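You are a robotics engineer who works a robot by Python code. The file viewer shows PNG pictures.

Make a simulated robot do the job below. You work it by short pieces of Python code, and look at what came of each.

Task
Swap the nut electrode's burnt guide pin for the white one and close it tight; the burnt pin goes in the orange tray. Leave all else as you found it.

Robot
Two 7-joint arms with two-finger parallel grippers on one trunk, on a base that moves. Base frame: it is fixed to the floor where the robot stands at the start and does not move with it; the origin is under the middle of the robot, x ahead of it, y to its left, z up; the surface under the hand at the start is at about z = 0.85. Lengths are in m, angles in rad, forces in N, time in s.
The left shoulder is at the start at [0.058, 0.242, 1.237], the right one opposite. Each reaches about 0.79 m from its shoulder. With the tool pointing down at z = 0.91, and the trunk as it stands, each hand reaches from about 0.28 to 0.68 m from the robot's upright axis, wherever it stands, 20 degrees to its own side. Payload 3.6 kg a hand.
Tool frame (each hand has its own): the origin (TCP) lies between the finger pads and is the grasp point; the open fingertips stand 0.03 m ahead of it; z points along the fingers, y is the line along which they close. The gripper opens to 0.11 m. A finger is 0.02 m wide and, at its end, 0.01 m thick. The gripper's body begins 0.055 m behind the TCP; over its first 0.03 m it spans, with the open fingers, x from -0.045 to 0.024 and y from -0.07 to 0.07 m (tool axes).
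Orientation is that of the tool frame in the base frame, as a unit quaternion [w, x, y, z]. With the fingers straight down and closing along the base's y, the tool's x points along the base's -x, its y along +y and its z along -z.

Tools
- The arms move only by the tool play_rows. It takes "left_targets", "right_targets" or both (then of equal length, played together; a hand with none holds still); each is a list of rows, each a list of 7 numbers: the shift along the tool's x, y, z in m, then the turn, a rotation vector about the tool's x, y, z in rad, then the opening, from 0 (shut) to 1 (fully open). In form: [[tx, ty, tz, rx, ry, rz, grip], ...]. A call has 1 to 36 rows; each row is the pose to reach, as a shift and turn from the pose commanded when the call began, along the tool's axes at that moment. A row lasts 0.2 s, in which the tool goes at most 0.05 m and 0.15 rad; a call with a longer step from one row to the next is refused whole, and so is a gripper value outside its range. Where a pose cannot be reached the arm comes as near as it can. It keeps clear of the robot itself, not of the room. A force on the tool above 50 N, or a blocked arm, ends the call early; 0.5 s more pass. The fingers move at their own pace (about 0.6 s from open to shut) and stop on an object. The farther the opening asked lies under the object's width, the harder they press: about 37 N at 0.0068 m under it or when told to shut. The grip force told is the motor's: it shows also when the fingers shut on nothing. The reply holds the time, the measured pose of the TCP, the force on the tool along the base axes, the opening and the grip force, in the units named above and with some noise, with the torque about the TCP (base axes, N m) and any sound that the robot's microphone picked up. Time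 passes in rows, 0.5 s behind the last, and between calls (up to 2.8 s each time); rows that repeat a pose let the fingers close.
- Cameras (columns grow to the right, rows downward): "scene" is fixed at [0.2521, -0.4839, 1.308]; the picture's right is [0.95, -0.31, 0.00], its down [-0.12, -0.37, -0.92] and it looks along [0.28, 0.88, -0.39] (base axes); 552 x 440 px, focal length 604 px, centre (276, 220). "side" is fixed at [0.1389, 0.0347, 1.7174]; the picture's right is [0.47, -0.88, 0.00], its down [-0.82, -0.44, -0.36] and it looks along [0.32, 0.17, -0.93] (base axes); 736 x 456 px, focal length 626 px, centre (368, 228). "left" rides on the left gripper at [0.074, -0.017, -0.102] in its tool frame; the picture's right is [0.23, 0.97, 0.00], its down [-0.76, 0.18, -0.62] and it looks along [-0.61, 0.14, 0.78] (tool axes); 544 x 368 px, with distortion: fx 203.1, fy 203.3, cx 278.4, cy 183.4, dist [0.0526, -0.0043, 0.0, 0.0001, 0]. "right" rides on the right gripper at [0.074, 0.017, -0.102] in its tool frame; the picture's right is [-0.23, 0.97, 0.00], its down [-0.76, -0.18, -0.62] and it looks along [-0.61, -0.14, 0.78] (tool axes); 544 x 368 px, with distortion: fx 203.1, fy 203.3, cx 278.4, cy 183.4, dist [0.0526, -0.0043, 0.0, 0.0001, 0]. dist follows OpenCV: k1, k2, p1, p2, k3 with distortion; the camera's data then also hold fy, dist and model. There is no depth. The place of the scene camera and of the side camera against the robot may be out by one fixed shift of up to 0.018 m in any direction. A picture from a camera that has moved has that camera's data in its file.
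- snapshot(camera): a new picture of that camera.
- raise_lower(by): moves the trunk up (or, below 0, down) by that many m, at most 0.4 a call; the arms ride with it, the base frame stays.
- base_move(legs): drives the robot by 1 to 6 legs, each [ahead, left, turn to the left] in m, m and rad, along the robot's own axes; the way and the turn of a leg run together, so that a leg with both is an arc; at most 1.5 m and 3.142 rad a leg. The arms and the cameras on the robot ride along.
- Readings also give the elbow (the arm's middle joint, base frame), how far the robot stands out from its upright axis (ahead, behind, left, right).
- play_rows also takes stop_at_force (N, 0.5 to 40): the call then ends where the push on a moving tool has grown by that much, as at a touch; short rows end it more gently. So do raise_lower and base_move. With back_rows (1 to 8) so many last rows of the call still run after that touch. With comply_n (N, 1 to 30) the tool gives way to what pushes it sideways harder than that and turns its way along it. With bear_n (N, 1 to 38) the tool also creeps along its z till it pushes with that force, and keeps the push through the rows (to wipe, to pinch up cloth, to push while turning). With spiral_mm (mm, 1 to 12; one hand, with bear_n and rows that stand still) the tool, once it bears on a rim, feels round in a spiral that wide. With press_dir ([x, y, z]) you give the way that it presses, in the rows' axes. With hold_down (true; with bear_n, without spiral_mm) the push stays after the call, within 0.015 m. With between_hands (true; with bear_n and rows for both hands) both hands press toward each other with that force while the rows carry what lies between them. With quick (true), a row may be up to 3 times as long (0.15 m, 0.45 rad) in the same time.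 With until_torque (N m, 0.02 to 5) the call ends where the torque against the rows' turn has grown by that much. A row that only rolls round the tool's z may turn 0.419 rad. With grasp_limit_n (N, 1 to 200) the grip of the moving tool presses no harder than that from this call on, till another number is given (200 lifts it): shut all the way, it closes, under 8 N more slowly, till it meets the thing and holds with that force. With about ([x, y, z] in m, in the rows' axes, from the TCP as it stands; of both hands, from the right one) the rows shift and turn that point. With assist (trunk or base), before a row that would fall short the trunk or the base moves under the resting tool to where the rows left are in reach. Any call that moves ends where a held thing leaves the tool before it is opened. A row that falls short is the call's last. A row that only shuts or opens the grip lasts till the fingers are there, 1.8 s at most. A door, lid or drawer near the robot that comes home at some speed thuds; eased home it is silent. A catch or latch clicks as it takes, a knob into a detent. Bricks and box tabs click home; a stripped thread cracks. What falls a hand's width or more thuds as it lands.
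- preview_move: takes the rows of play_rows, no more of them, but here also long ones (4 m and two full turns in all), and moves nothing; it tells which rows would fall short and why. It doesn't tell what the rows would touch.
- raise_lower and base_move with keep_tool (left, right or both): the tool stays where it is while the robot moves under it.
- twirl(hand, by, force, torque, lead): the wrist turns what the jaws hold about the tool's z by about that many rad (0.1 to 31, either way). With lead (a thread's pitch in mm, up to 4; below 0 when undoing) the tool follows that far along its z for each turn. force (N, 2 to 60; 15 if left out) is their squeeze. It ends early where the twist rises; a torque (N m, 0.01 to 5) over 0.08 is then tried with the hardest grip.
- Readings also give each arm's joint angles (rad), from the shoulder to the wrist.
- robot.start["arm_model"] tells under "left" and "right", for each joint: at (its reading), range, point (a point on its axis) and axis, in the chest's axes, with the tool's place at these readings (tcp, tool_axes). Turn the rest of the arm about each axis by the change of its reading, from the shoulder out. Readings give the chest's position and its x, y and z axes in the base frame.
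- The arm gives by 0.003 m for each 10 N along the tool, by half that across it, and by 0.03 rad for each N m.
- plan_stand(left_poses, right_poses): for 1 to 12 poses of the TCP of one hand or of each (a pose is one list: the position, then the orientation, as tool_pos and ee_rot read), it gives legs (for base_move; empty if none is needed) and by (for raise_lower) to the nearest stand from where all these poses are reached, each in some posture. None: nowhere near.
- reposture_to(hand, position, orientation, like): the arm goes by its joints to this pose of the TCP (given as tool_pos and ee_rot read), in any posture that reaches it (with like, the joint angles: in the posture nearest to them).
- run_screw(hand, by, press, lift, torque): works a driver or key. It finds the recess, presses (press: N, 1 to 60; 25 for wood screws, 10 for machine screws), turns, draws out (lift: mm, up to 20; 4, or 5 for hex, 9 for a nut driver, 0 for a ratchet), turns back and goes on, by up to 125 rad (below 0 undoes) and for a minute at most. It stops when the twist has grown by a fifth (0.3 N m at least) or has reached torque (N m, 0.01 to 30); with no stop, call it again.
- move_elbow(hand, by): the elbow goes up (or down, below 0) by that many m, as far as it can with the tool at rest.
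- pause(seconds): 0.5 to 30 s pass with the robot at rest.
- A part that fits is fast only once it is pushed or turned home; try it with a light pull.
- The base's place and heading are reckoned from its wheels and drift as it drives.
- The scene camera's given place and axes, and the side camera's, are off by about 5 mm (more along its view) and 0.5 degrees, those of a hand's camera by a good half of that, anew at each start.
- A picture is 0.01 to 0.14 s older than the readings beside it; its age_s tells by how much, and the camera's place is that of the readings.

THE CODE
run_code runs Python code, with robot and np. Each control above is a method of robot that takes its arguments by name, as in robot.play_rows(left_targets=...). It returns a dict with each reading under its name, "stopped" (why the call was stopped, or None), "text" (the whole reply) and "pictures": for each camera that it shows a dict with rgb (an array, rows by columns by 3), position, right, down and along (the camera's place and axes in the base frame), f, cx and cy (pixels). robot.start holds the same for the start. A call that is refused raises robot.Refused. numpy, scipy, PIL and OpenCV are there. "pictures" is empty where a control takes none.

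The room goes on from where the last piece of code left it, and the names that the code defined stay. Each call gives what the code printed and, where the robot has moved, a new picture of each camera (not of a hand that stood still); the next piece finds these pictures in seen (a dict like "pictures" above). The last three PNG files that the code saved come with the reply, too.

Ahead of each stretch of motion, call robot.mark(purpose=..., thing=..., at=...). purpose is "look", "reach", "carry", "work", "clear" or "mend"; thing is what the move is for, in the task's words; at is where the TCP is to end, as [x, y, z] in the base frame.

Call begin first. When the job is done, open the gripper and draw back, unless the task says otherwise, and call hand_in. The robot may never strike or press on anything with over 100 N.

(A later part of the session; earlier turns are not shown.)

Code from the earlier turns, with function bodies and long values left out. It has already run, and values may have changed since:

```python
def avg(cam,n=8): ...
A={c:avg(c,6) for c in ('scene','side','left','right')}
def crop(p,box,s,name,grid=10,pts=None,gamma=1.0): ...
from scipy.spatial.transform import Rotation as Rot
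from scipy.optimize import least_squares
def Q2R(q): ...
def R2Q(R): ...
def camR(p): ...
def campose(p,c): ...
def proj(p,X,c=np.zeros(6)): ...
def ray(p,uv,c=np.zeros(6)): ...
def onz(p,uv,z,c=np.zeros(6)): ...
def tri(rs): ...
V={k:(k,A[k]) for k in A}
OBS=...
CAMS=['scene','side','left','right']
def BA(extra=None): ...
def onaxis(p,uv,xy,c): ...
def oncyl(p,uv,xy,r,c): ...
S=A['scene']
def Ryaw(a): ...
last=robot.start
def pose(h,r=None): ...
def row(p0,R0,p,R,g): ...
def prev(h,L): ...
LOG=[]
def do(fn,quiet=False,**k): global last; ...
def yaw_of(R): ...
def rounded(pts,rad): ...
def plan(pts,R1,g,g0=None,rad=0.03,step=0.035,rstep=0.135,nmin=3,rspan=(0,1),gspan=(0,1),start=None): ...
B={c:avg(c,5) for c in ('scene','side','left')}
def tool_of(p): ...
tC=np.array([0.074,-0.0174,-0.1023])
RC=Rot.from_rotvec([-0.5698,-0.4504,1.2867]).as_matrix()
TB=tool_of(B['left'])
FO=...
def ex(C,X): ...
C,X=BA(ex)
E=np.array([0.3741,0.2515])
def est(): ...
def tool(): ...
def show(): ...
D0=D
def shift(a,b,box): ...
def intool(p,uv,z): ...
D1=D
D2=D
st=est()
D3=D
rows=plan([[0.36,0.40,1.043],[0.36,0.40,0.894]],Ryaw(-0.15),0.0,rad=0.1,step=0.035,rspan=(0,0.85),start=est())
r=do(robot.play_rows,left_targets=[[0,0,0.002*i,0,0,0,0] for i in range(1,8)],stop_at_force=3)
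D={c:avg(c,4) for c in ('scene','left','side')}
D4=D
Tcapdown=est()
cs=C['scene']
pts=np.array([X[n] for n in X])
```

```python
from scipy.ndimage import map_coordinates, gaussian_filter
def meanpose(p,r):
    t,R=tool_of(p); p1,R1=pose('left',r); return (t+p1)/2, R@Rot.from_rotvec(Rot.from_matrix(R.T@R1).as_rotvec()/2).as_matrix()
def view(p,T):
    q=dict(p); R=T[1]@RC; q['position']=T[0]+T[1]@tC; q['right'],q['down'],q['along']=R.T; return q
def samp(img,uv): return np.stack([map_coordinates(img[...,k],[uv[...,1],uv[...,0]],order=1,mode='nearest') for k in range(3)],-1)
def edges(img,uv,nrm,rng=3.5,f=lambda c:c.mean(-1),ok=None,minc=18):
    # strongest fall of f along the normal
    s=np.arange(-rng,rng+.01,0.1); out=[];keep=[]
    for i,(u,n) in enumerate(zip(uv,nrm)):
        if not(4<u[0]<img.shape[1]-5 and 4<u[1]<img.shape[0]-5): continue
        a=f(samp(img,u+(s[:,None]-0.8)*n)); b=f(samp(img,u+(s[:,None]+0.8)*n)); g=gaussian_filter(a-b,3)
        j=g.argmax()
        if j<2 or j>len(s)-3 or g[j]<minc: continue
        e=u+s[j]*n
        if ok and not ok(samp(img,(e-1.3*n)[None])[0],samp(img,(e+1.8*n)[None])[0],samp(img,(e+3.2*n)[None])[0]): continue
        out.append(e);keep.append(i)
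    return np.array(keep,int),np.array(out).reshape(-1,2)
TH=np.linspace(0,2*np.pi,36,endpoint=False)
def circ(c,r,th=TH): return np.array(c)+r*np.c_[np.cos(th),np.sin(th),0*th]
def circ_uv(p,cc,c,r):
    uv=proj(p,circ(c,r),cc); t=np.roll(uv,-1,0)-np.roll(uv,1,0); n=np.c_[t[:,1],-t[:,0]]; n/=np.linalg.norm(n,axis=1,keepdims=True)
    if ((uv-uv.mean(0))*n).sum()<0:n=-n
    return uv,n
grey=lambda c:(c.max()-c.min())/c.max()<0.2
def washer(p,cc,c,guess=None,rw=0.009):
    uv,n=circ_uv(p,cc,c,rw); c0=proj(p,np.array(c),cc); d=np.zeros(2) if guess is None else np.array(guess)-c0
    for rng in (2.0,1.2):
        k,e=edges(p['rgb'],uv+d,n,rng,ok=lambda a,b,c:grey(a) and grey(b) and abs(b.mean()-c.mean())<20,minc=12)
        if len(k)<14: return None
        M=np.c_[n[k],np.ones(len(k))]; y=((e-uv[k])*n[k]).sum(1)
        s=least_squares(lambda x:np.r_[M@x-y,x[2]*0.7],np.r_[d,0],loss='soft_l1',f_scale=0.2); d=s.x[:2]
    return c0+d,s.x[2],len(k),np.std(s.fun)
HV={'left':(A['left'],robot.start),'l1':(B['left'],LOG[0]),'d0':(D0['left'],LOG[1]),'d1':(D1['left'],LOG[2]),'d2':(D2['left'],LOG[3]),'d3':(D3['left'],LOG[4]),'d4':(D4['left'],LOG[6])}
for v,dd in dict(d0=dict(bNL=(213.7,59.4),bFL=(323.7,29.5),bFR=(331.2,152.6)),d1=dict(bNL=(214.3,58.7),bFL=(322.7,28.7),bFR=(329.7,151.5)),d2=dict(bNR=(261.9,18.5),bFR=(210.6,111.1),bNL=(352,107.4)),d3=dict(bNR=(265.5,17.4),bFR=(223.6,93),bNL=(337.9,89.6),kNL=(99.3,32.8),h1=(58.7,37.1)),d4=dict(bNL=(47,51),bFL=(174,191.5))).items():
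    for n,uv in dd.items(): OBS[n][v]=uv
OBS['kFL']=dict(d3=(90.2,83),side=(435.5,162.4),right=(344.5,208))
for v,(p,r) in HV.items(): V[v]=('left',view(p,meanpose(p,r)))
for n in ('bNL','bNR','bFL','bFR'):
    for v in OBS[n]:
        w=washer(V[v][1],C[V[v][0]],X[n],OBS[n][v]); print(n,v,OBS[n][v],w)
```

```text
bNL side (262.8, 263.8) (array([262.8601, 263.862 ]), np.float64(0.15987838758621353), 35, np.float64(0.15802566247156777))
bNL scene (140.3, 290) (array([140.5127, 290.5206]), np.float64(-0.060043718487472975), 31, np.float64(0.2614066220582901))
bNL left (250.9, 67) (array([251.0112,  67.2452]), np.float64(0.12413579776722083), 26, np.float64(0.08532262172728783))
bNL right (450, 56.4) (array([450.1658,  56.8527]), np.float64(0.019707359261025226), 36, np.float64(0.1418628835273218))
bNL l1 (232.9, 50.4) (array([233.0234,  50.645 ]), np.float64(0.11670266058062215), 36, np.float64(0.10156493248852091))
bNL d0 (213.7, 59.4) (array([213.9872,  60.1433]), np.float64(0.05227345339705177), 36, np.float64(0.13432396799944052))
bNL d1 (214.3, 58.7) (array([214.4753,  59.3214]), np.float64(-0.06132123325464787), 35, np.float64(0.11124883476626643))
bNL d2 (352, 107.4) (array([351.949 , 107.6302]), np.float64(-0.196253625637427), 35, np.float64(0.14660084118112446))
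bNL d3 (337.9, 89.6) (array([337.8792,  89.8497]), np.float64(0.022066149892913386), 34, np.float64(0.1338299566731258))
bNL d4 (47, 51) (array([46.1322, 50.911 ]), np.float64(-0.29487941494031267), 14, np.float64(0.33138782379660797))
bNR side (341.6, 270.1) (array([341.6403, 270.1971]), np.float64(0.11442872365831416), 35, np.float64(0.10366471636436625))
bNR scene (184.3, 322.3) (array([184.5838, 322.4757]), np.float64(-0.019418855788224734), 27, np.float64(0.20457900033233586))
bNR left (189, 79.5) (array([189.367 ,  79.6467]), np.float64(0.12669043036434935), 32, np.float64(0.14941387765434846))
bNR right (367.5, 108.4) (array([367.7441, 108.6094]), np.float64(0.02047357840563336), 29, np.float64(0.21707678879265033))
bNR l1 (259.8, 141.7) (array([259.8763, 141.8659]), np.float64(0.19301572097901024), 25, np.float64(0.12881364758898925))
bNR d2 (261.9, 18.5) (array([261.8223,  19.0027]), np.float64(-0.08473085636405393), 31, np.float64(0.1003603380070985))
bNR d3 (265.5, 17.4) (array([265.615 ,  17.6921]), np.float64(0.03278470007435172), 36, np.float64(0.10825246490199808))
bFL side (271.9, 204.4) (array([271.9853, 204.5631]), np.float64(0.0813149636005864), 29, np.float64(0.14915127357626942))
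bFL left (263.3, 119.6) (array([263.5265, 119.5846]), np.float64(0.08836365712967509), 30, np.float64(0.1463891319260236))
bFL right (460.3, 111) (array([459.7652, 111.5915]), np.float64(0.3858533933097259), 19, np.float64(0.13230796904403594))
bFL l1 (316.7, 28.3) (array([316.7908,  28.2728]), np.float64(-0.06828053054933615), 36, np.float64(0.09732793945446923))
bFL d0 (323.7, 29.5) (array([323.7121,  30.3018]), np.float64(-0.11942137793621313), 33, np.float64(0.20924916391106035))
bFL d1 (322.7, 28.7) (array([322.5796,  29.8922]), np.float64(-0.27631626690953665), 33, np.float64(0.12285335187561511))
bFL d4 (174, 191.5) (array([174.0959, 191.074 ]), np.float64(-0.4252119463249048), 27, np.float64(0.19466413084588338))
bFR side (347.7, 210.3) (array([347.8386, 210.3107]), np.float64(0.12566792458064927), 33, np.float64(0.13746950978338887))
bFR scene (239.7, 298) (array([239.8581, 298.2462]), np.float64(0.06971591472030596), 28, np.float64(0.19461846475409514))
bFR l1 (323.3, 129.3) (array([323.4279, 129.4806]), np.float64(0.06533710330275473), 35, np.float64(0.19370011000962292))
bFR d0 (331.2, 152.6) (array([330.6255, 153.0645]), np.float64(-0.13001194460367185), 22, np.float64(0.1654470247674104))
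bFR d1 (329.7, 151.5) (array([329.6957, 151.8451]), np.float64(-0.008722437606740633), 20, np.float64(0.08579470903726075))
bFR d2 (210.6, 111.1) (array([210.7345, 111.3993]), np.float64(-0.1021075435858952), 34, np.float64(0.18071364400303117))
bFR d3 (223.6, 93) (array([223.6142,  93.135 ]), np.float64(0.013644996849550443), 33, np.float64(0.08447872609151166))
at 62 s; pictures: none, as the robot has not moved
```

```python
BN=('bNL','bNR','bFL','bFR')
for n in BN:
    for v in OBS[n]:
        w=washer(V[v][1],C[V[v][0]],X[n],OBS[n][v]); OBS[n][v]=tuple(w[0])
del OBS['bNL']['d4']
OBS['cap']['d0']=(282.7,175.6)
HT={v:meanpose(*HV[v]) for v in HV}
def BA2():
    names=list(OBS); hv=list(HT)
    X0=[X[n] if n in X else tri([ray(V[v][1],uv,C[V[v][0]]) for v,uv in OBS[n].items()]) for n in names]
    o=27+6*len(hv)
    def unpack(x):
        return x[:3],{c:x[3+6*i:9+6*i] for i,c in enumerate(CAMS)},{n:x[o+3*i:o+3+3*i] for i,n in enumerate(names)},{v:x[27+6*i:33+6*i] for i,v in enumerate(hv)}
    def views(Dv):
        T={v:(HT[v][0]+Dv[v][:3],Rot.from_rotvec(Dv[v][3:]).as_matrix()@HT[v][1]) for v in hv}
        return {v:(view(V[v][1],T[v]) if v in T else V[v][1]) for v in V},T
    def res(x):
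        s,C,X,Dv=unpack(x); r=[s/0.008]; VV,T=views(Dv)
        for c in CAMS:
            if c in('scene','side'): r+= [(C[c][:3]-camR(A[c]).T@s)/[0.004,0.004,0.007],C[c][3:]/0.007]
            else: r+=[C[c][:3]/[0.003,0.003,0.004],C[c][3:]/0.005]
        for v in hv: r+=[Dv[v][:3]/0.0006,Dv[v][3:]/0.0015]
        for n in names:
            for v,uv in OBS[n].items(): r.append((proj(VV[v],X[n],C[V[v][0]])-uv)/(0.2 if n in BN else 0.45))
        cen=np.mean([X[n] for n in BN],0)
        r.append(np.array([X[n][2]-cen[2] for n in BN])/0.0001); r.append((X['cap']-cen)[:2]/0.0002)
        kz=np.array([X[n][2] for n in ('kNL','kNR','kFL','kFR','h1','h2')]); r.append((kz-kz.mean())/0.0001)
        r.append([(T['d0'][1].T@(np.r_[cen[:2],0.95]-T['d0'][0]))[1]/0.0002])
        for (p,c,TT,xx,uv) in FO:
            v='l1' if TT is TB else 'left'
            r.append((proj(VV[v] if c=='left' else p,T[v][0]+T[v][1]@np.array(xx),C[c])-uv)/(2.5 if c=='left' else 0.7))
        return np.concatenate(r)
    s=least_squares(res,np.concatenate([np.zeros(3)]+[C[c] for c in CAMS]+[np.zeros(6*len(hv))]+X0),loss='soft_l1',f_scale=2,x_scale=0.001,max_nfev=15)
    sh,C2,X2,Dv=unpack(s.x); VV,T=views(Dv)
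    print('shift',sh,'cost',s.cost)
    for c in CAMS: print(c,C2[c])
    for v in hv: print(v,Dv[v],T[v][0])
    for n in names: print(n,X2[n],{v:np.round(proj(VV[v],X2[n],C2[V[v][0]])-uv,1).tolist() for v,uv in OBS[n].items()})
    return C2,X2,T
C,X,TT_=BA2()
E=np.mean([X[n] for n in BN],0)[:2];print(E)
```

```text
shift [ 0.0019 -0.0093 -0.0107] cost 30.14335301336285
scene [ 0.007   0.0144 -0.0024 -0.0007  0.0074  0.0031]
side [ 0.0088  0.0078  0.0058  0.0004  0.0006 -0.0025]
left [-0.0023 -0.0011  0.0048  0.0004 -0.0024  0.0007]
right [ 0.0026  0.0022  0.0064 -0.0002  0.0021 -0.0024]
left [ 0.0003 -0.0001  0.0005 -0.0008 -0.0006 -0.0002] [0.3075 0.3347 1.1646]
l1 [ 0.0002  0.0001  0.0001  0.0003 -0.0006  0.0008] [0.3713 0.2506 1.0362]
d0 [-0.0006 -0.0005 -0.0004 -0.0005  0.0007 -0.0003] [0.3747 0.2514 0.9681]
d1 [ 0.0006  0.0005  0.0002  0.0004 -0.0004 -0.0003] [0.375  0.2508 0.971 ]
d2 [-0.0004  0.0003  0.0001  0.0003  0.0004 -0.0001] [0.375  0.2513 0.9778]
d3 [-0.0003 -0.0002 -0.0005 -0.0002  0.0005 -0.0001] [0.375  0.2512 1.0429]
d4 [ 0.0001 -0.0001  0.0001 -0.0001 -0.0001  0.    ] [0.3595 0.4007 0.8842]
bNL [0.3102 0.2845 0.8632] {'side': [0.1, 0.0], 'scene': [-0.1, -0.1], 'left': [0.1, -0.2], 'right': [-0.2, 0.1], 'l1': [0.1, -0.0], 'd0': [0.0, -0.0], 'd1': [-0.0, -0.0], 'd2': [0.0, 0.0], 'd3': [-0.1, -0.0]}
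bNR [0.3549 0.1817 0.8632] {'side': [0.0, -0.0], 'scene': [0.0, -0.0], 'left': [-0.1, -0.1], 'right': [-0.0, 0.0], 'l1': [0.0, -0.1], 'd2': [0.0, 0.0], 'd3': [0.0, -0.0]}
bFL [0.3946 0.3212 0.8631] {'side': [-0.1, -0.1], 'left': [-0.1, 0.0], 'right': [0.1, -0.1], 'l1': [-0.0, 0.0], 'd0': [-0.1, 0.0], 'd1': [0.1, 0.0], 'd4': [-0.0, 0.0]}
bFR [0.4395 0.2184 0.8632] {'side': [0.0, -0.1], 'scene': [0.0, 0.0], 'l1': [0.1, -0.1], 'd0': [-0.1, 0.0], 'd1': [0.1, -0.0], 'd2': [0.0, -0.0], 'd3': [0.0, -0.1]}
cap [0.3748 0.2514 0.9658] {'side': [0.4, 0.4], 'scene': [0.0, 0.3], 'left': [0.4, 0.2], 'right': [0.4, 0.3], 'l1': [-0.1, 0.2], 'd0': [-0.0, -0.1]}
tip [0.3745 0.252  0.9898] {'scene': [-0.1, 0.3], 'side': [-0.4, -0.2], 'left': [-0.2, 0.2], 'right': [-0.1, 0.2], 'l1': [-0.1, -0.0]}
pNL [0.293  0.2911 0.8613] {'side': [-0.1, 0.1], 'scene': [0.3, -0.1], 'left': [0.1, 0.5], 'right': [-0.1, -0.5], 'l1': [-0.1, 0.2]}
pNR [0.3484 0.1643 0.8601] {'scene': [-0.2, 0.4], 'left': [-0.2, -0.0], 'right': [1.2, -0.2], 'l1': [0.5, 0.5]}
pFR [0.4571 0.2112 0.8602] {'side': [-0.3, 0.2], 'scene': [0.2, 0.1], 'left': [0.5, 0.1], 'l1': [-0.1, 0.5]}
pFL [0.4011 0.3381 0.8609] {'side': [0.3, 0.4], 'left': [-0.2, 0.4], 'right': [0.0, 0.3], 'l1': [-0.2, -0.3]}
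kNL [0.5109 0.114  0.8735] {'scene': [0.0, 0.0], 'side': [-0.4, -0.3], 'right': [-0.1, -0.0], 'd3': [-0.1, -0.1]}
kNR [0.5588 0.004  0.8735] {'scene': [0.1, 0.1], 'side': [-0.1, 0.1], 'right': [0.1, -0.0], 'left': [-0.1, 0.2]}
kFR [0.6134 0.0277 0.8735] {'scene': [0.2, -0.2], 'side': [-0.1, 0.3]}
h1 [0.5504 0.0984 0.8735] {'scene': [0.1, -0.1], 'side': [0.1, 0.1], 'right': [-0.0, -0.3], 'd3': [-0.0, 0.1]}
h2 [0.5744 0.0435 0.8735] {'scene': [0.0, -0.1], 'side': [0.0, 0.1]}
wtip [0.5503 0.0986 0.933 ] {'scene': [0.0, -0.0], 'side': [-0.0, 0.0]}
cardL [0.46   0.4452 0.8556] {'scene': [0.1, -0.0], 'side': [-0.1, 0.1], 'left': [-0.0, 0.0]}
cardR [0.6249 0.0582 0.8555] {'scene': [-0.3, 0.1], 'side': [0.2, -0.3]}
kFL [0.5657 0.1378 0.8735] {'d3': [0.2, 0.1], 'side': [0.3, 0.1], 'right': [-0.1, -0.0]}
[0.3748 0.2514]
at 62 s; pictures: none, as the robot has not moved
```

```python
def locate(verbose=True,n=3):
    p=avg('left',n); T=meanpose(p,last); q=view(p,T); ob={}
    for b in BN:
        w=washer(q,C['left'],X[b])
        if w is not None and w[2]>=20 and w[3]<0.3: ob[b]=w[0]
    mk=lambda x:(T[0]+x[:3],Rot.from_rotvec(x[3:]).as_matrix()@T[1])
    s=least_squares(lambda x:np.concatenate([x[:3]/0.0007,x[3:]/0.001]+[(proj(view(p,mk(x)),X[b],C['left'])-uv)/0.15 for b,uv in ob.items()]),np.zeros(6),x_scale=0.001)
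    T2=mk(s.x)
    if verbose: print('located',T2[0],'yaw %.3f'%yaw_of(T2[1]),'z',T2[1][:,2],list(ob),'corr',s.x,'cost %.1f'%s.cost)
    return T2
YW=-0.15
robot.mark(purpose='clear',thing="nut electrode's cap",at=[0.36,0.40,0.884])
r=do(robot.play_rows,left_targets=[[0,0,0,0,0,0,0.48]],quiet=True); print(r['left_width'],r['stopped'])
Dcap=avg('left',3); Tcapdown=(est()[0]/2+Tcapdown[0]/2,Tcapdown[1])
robot.mark(purpose='reach',thing="nut electrode's green sleeve",at=[float(E[0]),float(E[1]),0.978])
st=est()
rows=plan([[st[0][0],st[0][1],1.045],[E[0],E[1],1.045],[E[0],E[1],1.012]],Ryaw(YW),0.38,g0=0.48,gspan=(0.4,0.8),rad=[0.08,0.03],step=0.04,start=st)
r=do(robot.play_rows,left_targets=rows)
T=locate()
D={c:avg(c,4) for c in ('scene','left')}
crop(D['left'],(190,40,370,220),5,'a.png',pts=proj(view(D['left'],T),np.r_[circ(np.r_[E,0.9583],0.012),circ(np.r_[E,0.946],0.012)],C['left']))
crop(D['scene'],(130,170,235,290),8,'b.png')
```

```text
0.053 None
t: 65.3
left_tool_pos: [0.3742, 0.2505, 1.012]
left_ee_rot: [0.0, 0.074, 0.997, 0.003]
left_contact_force: [0.1, -0.2, -0.3]
left_torque: [-0.02, 0.01, -0.02]
left_width: 0.0425
left_grasp_force: 0.0
left_joint angles: [1.466, 1.068, -1.454, 2.227, 2.07, -1.929, 1.628]
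left joints allow a turn about the tool's z of: [5.061, -1.396]
robot x, y, heading: [0.0011, 0.0008, 0.005]
chest position: [0.037, 0.0012, 1.2394]
located [0.3742 0.2502 1.0122] yaw -0.150 z [ 0.0003  0.0057 -1.    ] ['bNL', 'bNR', 'bFL'] corr [-0.0005  0.0004  0.0003  0.0003  0.0001 -0.0004] cost 1.1
at 65 s; pictures: scene, left, side, a.png, b.png
```

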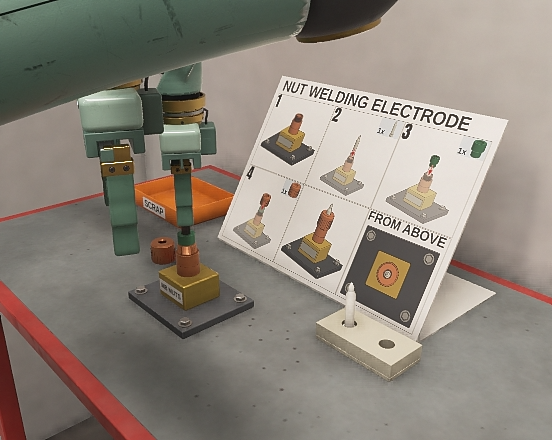

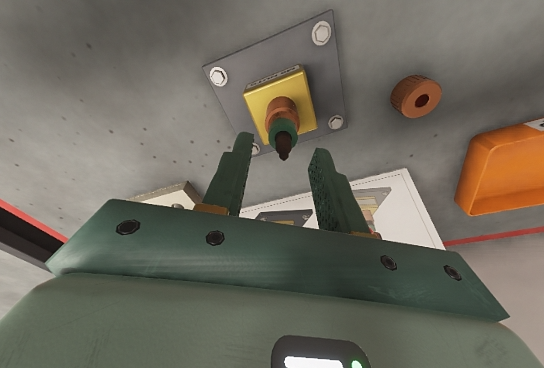

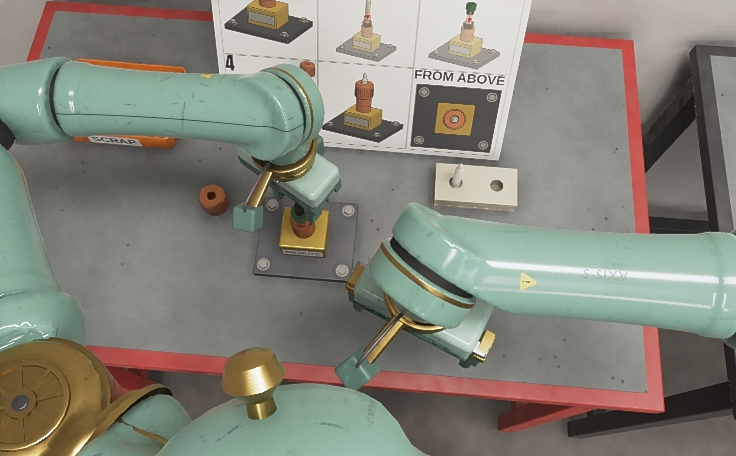

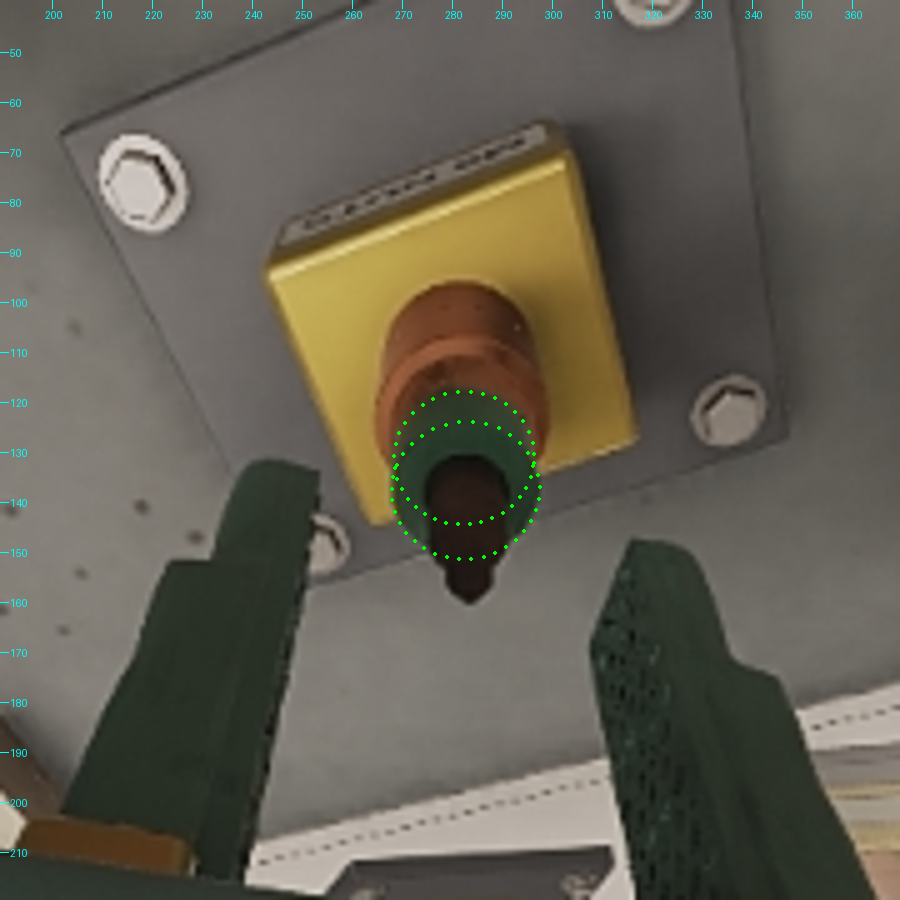

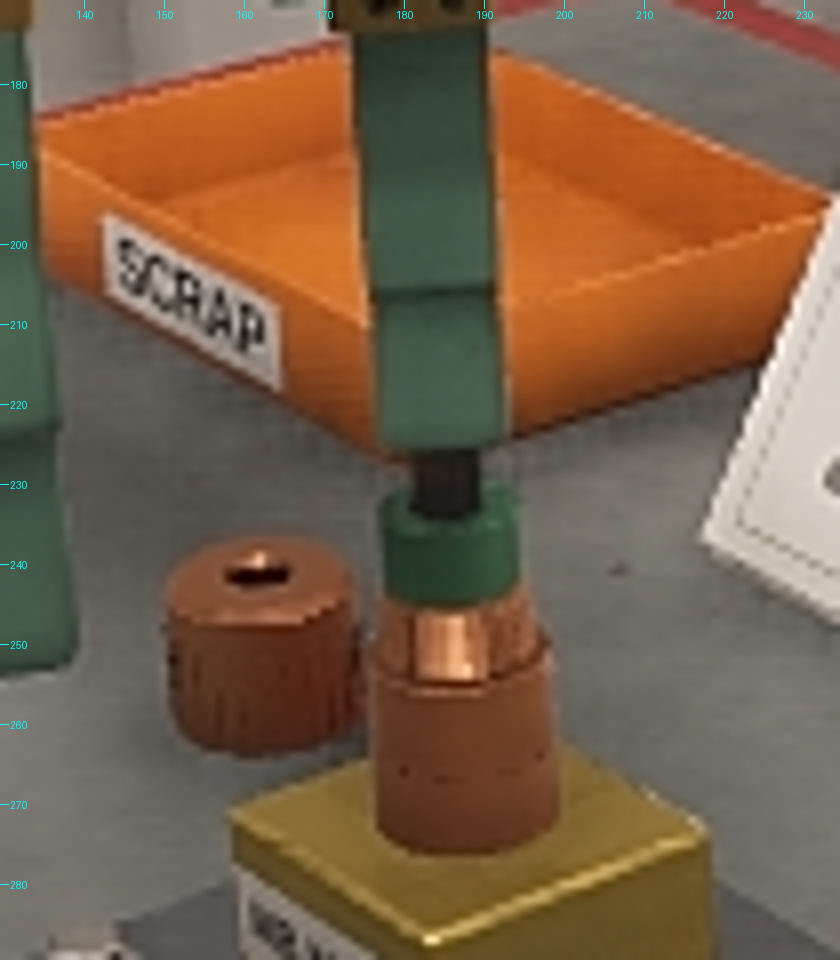

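```python
D5=D;T5=T
rows=plan([[E[0],E[1],0.9778]],Ryaw(YW),0.33,g0=0.38,step=0.014,start=T)
rows.append(rows[-1][:6]+[0.0])
r=do(robot.play_rows,left_targets=rows,grasp_limit_n=14)
T=locate()
D={c:avg(c,4) for c in ('scene','left')}
crop(D['left'],(190,40,370,220),5,'a.png',gamma=0.7)
crop(D['scene'],(140,190,235,290),8,'b.png')
```

```text
t: 68.1
left_tool_pos: [0.3752, 0.2531, 0.9781]
left_ee_rot: [0.0, 0.075, 0.997, -0.002]
left_contact_force: [-0.5, -0.9, 2.0]
left_torque: [-0.03, -0.02, 0.02]
left_width: 0.0234
left_grasp_force: 10.6
left_joint angles: [1.368, 1.065, -1.461, 2.199, 1.943, -1.847, 1.566]
left joints allow a turn about the tool's z of: [4.712, -1.396]
robot x, y, heading: [0.0011, 0.0008, 0.005]
chest position: [0.0368, 0.0012, 1.2394]
located [0.3755 0.2518 0.978 ] yaw -0.150 z [-0.0012 -0.0045 -1.    ] ['bNL', 'bNR', 'bFL'] corr [-0.0006 -0.0006 -0.0004 -0.      0.0001 -0.0002] cost 1.1
at 68 s; pictures: scene, left, side, a.png, b.png
```

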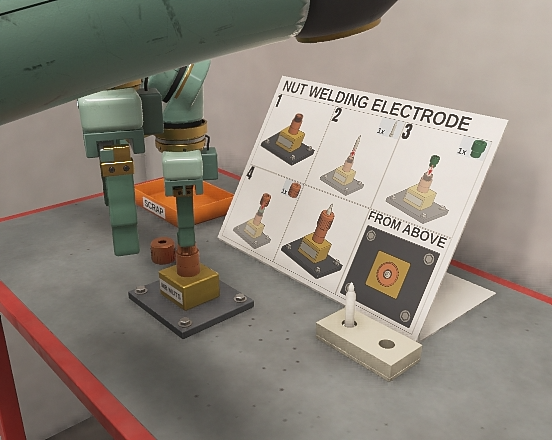

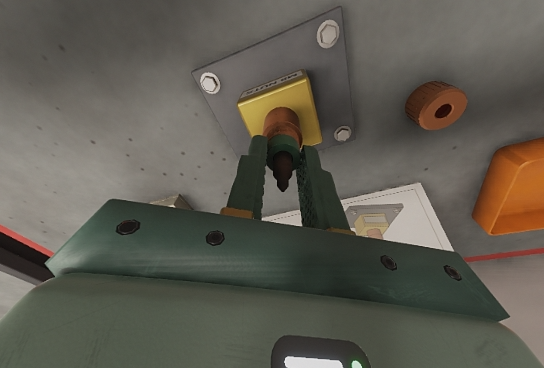

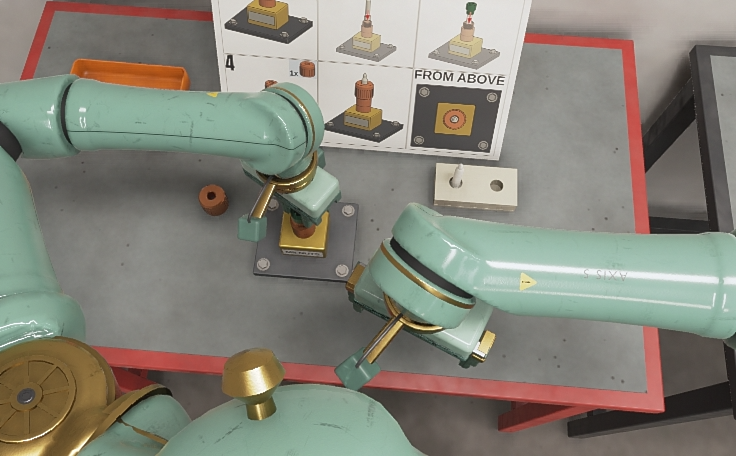

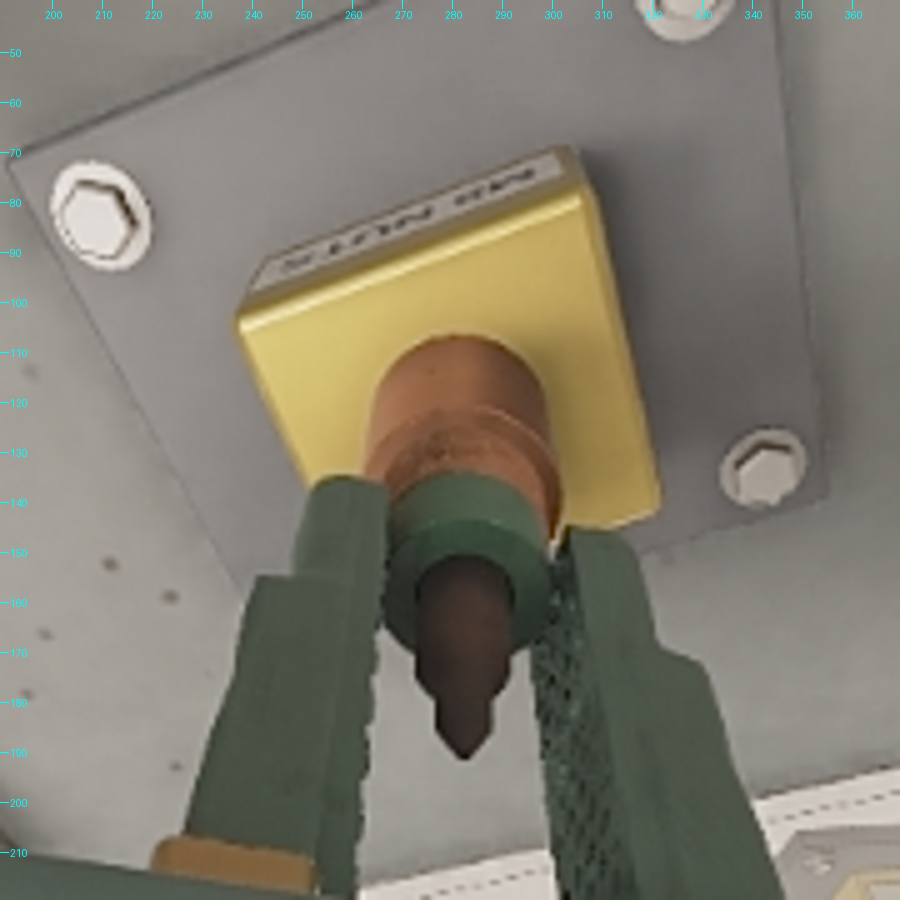

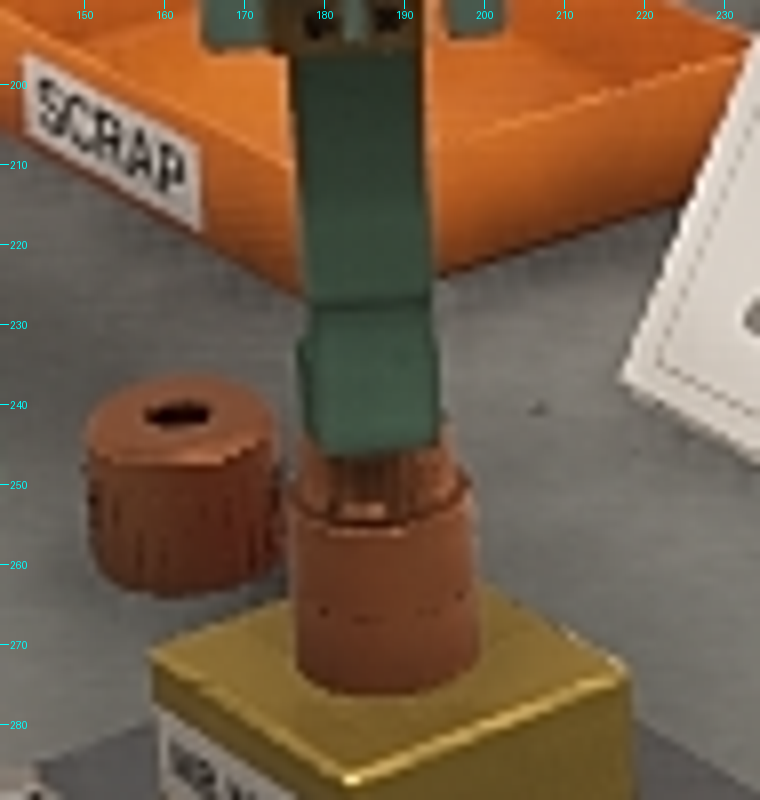

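```python
D6=D;Tslv=T
SLXY=np.array([0.30,0.375])
print(proj(S,np.r_[SLXY,0.86],C['scene']))
robot.mark(purpose='carry',thing="nut electrode's green sleeve",at=[0.465,0.135,0.893])
rows=plan([T[0]+[0,0,0.072]],None,0.0,step=0.014,start=T)
r=do(robot.play_rows,left_targets=rows)
T=locate()
D={c:avg(c,5) for c in ('scene','left','side')}
crop(D['left'],(190,40,370,220),5,'a.png',gamma=0.7)
crop(D['scene'],(140,160,235,290),8,'b.png')
crop(D['side'],(260,160,345,260),9,'c.png')
```

```text
[127.0111 265.6103]
t: 70.2
left_tool_pos: [0.3741, 0.2517, 1.0501]
left_ee_rot: [0.002, 0.075, 0.997, -0.003]
left_contact_force: [0.3, 0.1, -0.1]
left_torque: [0.02, 0.01, -0.03]
left_width: 0.0234
left_grasp_force: 10.6
left_joint angles: [1.569, 1.08, -1.438, 2.232, 2.211, -1.988, 1.653]
left joints allow a turn about the tool's z of: [5.236, -1.396]
robot x, y, heading: [0.0011, 0.0008, 0.005]
chest position: [0.0384, 0.0, 1.2398]
located [0.3749 0.2519 1.0497] yaw -0.151 z [ 0.0024 -0.0065 -1.    ] ['bNL', 'bNR', 'bFL', 'bFR'] corr [ 0.0001  0.     -0.0001  0.0001 -0.0001 -0.0002] cost 0.4
at 70 s; pictures: scene, left, side, a.png, b.png, c.png
```

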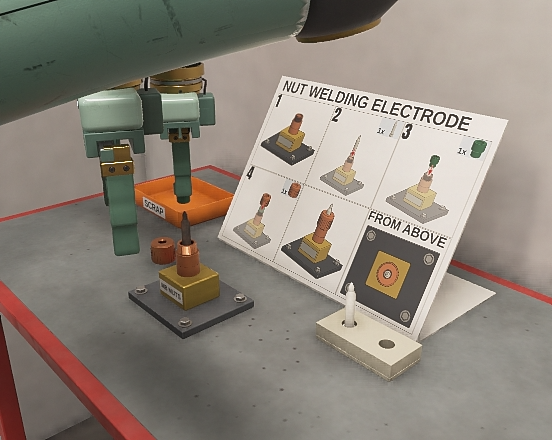

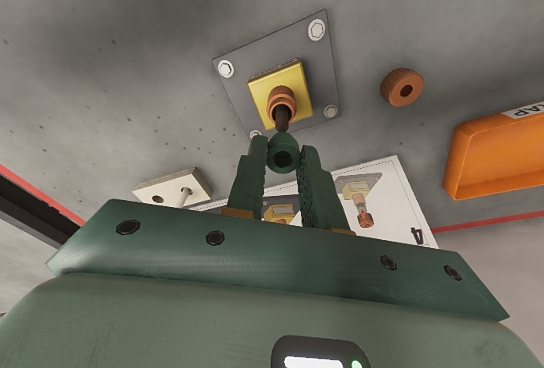

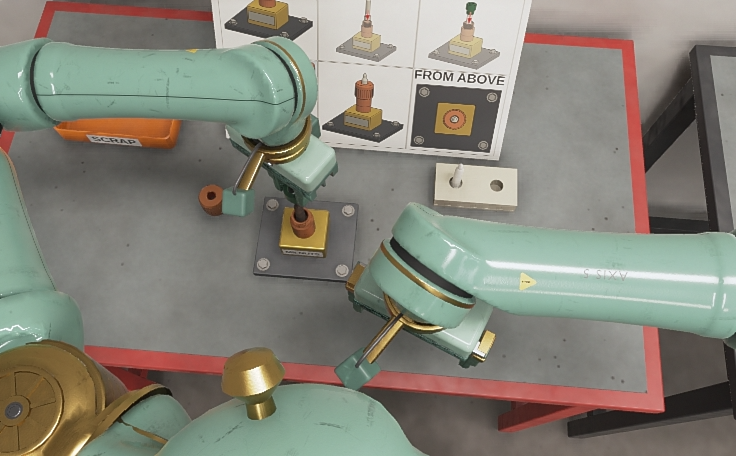

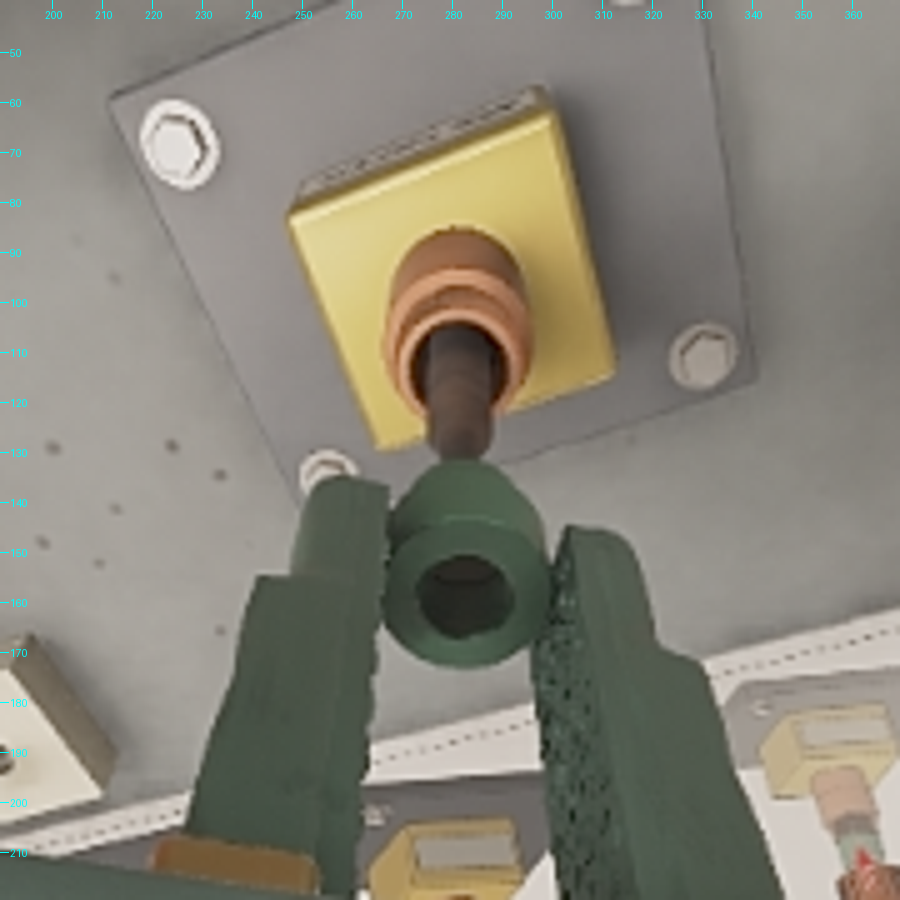

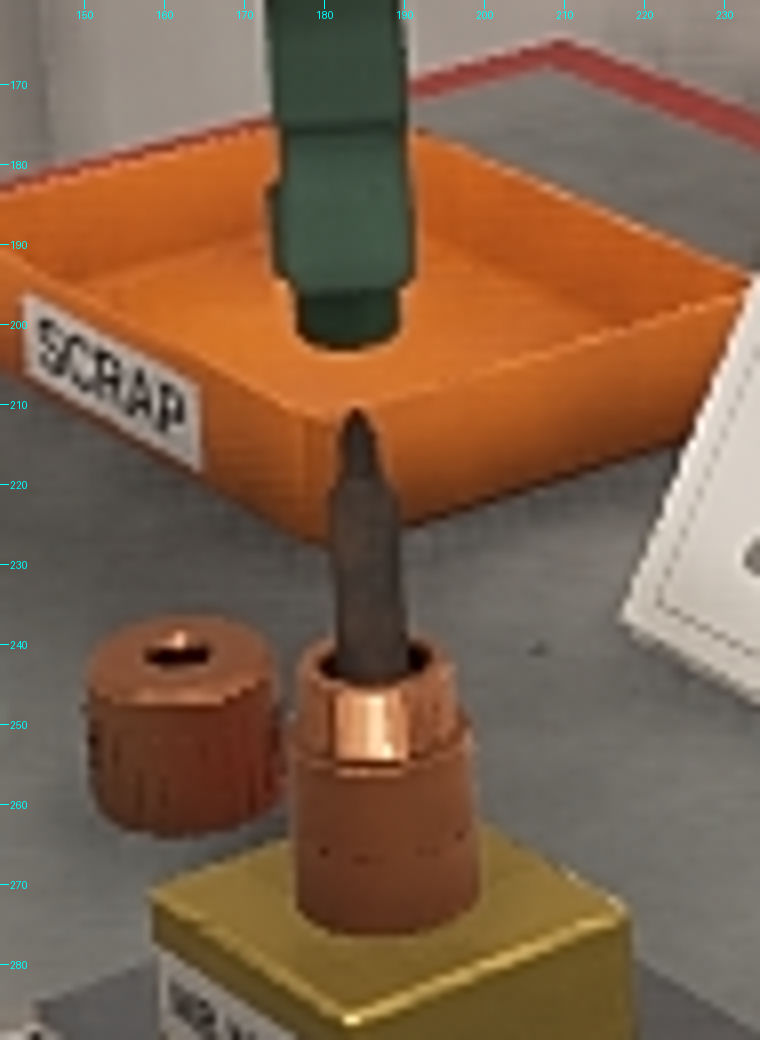

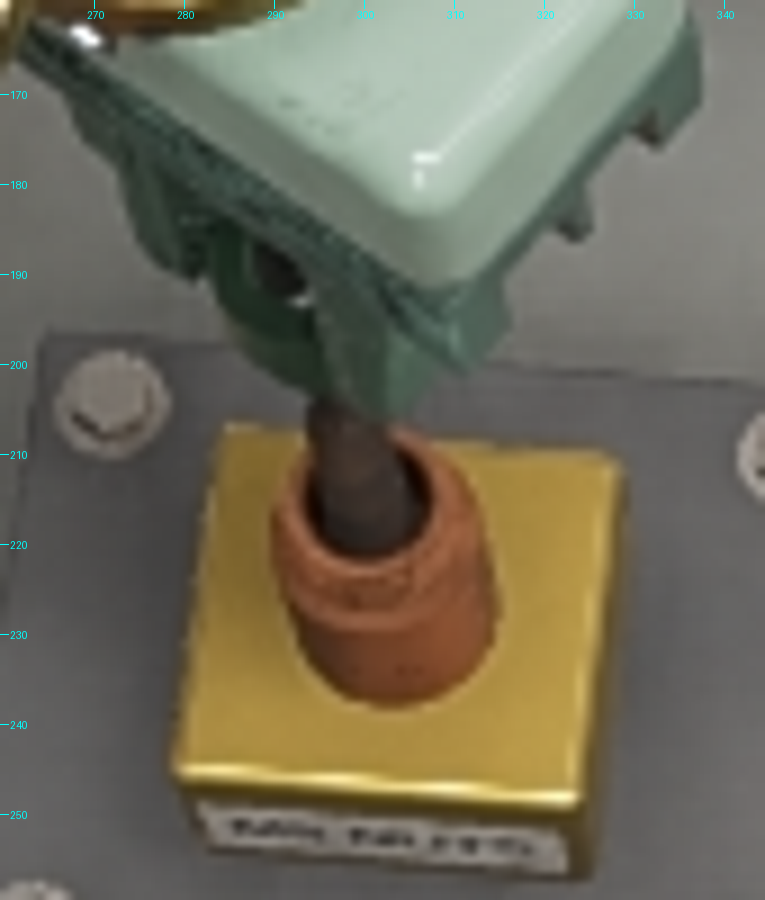

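```python
D7=D;T7=T
print('sleeve bottom below TCP',T[0][2]-oncyl(S,(183,203.2),E,0.0087,C['scene'])[2])
rows=plan([[0.465,0.135,T[0][2]],[0.465,0.135,0.903]],None,0.0,rad=0.1,step=0.035,start=T)
print(len(rows),robot.preview_move(left_targets=rows)['text'])
r=do(robot.play_rows,left_targets=rows,quiet=True);print(r['left_tool_pos'],r['left_contact_force'],r['stopped'])
r=do(robot.play_rows,left_targets=[[0,0,0.0015*i,0,0,0,0] for i in range(1,9)],stop_at_force=2.5)
show()
D={c:avg(c,4) for c in ('scene','left')}
crop(D['left'],(190,60,370,240),5,'a.png',gamma=0.7)
crop(D['scene'],(230,260,320,350),9,'b.png')
```

```text
sleeve bottom below TCP 0.044708616725696926
11 every row is in reach
[0.4666, 0.1348, 0.9022] [0.1, 0.1, 0.0] None
t: 74.7
left_tool_pos: [0.4653, 0.1353, 0.8944]
left_ee_rot: [-0.001, 0.075, 0.997, -0.001]
left_contact_force: [-0.7, 0.6, 0.5]
left_torque: [0.0, -0.01, -0.01]
left_width: 0.0234
left_grasp_force: 10.8
left_joint angles: [1.26, 0.55, -1.489, 1.66, 1.756, -1.768, 1.515]
left joints allow a turn about the tool's z of: [4.538, -1.571]
robot x, y, heading: [0.0011, 0.0008, 0.005]
chest position: [0.0385, -0.0002, 1.2396]
stopped in row 8 (left hand): the force on the tool changed by as much as was asked; the commanded pose now lies on the row's line, as far along as the tool got
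cam-tool [0.4655 0.1352 0.8955] yaw -0.150 z [-0.0052 -0.0035 -1.    ]
at 75 s; pictures: scene, left, side, a.png, b.png
```

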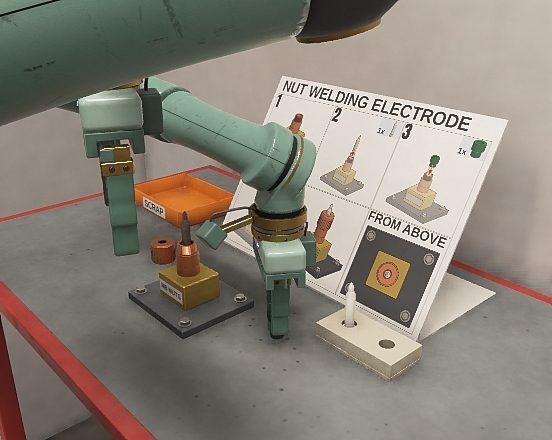

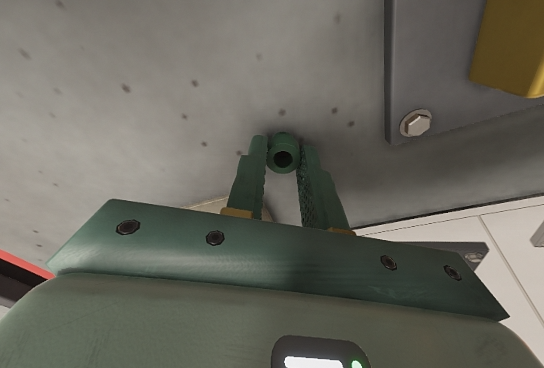

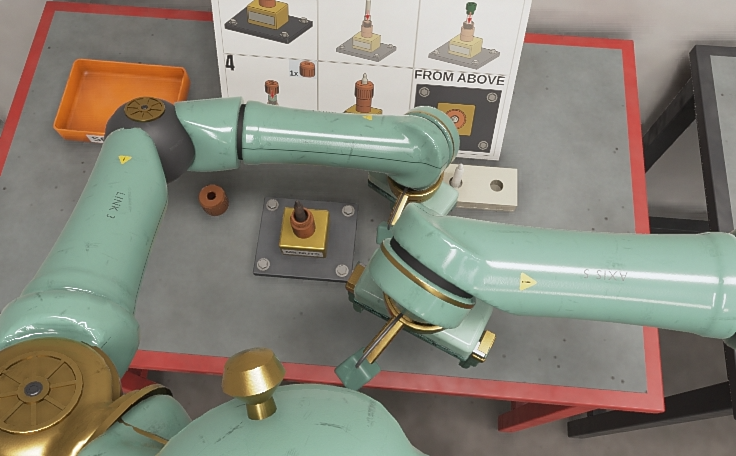

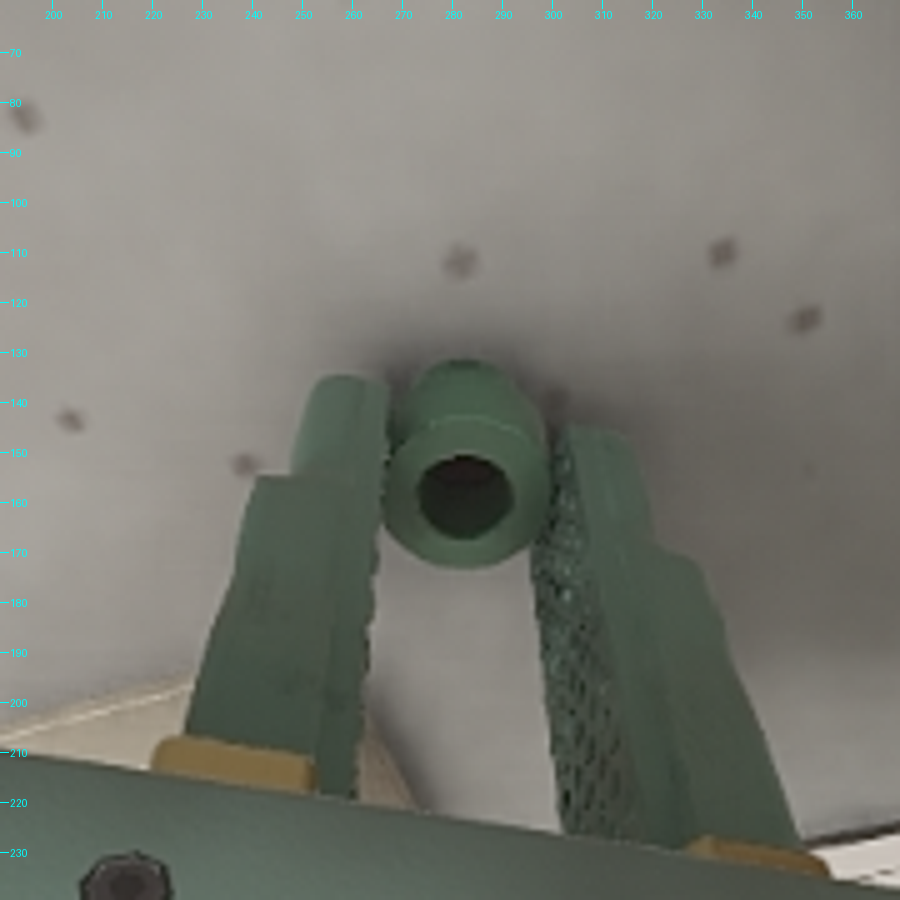

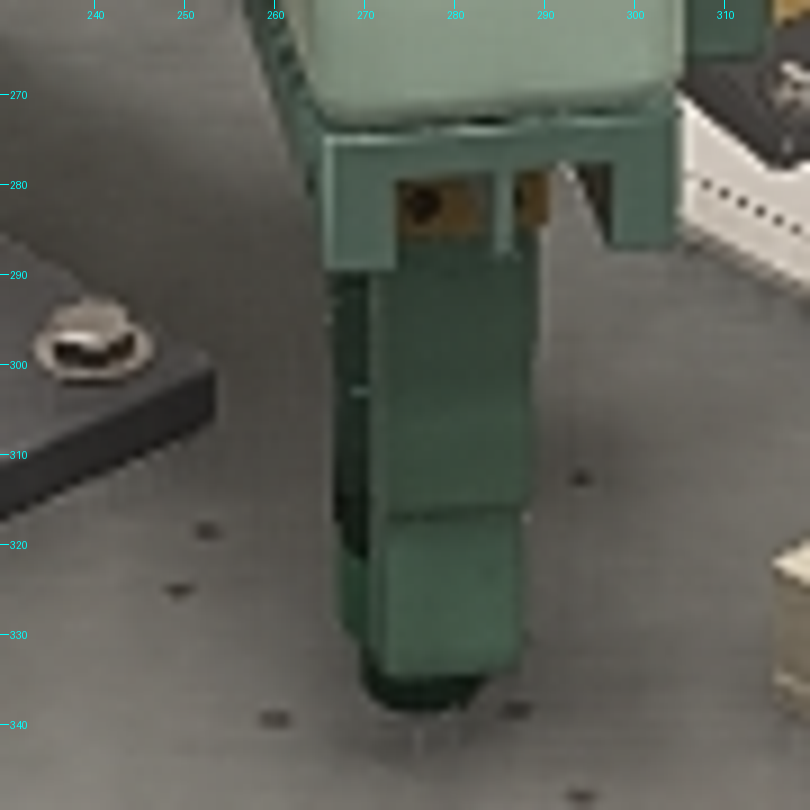

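```python
D8=D; Tsd=est()
robot.mark(purpose='clear',thing="nut electrode's green sleeve",at=[0.465,0.135,0.895])
r=do(robot.play_rows,left_targets=[[0,0,0,0,0,0,0.36]],quiet=True); print(r['left_width'],r['stopped'])
Dsl=avg('left',3); st=est(); Tsd=((Tsd[0]+st[0])/2,st[1]); print(Tsd[0])
def half(R0,R1,f=0.6): return R0@Rot.from_rotvec(f*Rot.from_matrix(R0.T@R1).as_rotvec()).as_matrix()
robot.mark(purpose='reach',thing="burnt guide pin",at=[float(E[0]),float(E[1]),0.981])
rows=plan([[st[0][0],st[0][1],1.043],[E[0],E[1],1.043],[E[0],E[1],1.012]],half(st[1],Ryaw(YW)),0.30,g0=0.36,gspan=(0.4,0.8),rad=[0.08,0.025],step=0.04,start=st)
r=do(robot.play_rows,left_targets=rows)
T=locate()
D={c:avg(c,4) for c in ('scene','left')}
crop(D['left'],(220,70,350,190),7,'a.png',pts=proj(view(D['left'],T),np.r_[circ(np.r_[E,0.946],0.0098),circ(np.r_[E,0.974],0.006)],C['left']),gamma=0.7)
crop(D['scene'],(140,190,320,350),5,'b.png')
```

```text
0.0394 None
[0.4656 0.1358 0.895 ]
t: 77.9
left_tool_pos: [0.3745, 0.2511, 1.0118]
left_ee_rot: [0.0, 0.074, 0.997, -0.002]
left_contact_force: [0.3, 0.8, 0.1]
left_torque: [0.0, 0.02, 0.01]
left_width: 0.0332
left_grasp_force: 0.0
left_joint angles: [1.491, 1.075, -1.485, 2.227, 2.063, -1.895, 1.607]
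left joints allow a turn about the tool's z of: [5.061, -1.396]
robot x, y, heading: [0.0011, 0.0008, 0.005]
chest position: [0.0384, 0.0001, 1.2397]
located [0.3742 0.2508 1.0116] yaw -0.149 z [-0.0012 -0.0035 -1.    ] ['bNL', 'bNR', 'bFL'] corr [-0.0004 -0.0003 -0.0002  0.      0.0001 -0.0008] cost 1.1
at 78 s; pictures: scene, left, side, a.png, b.png
```

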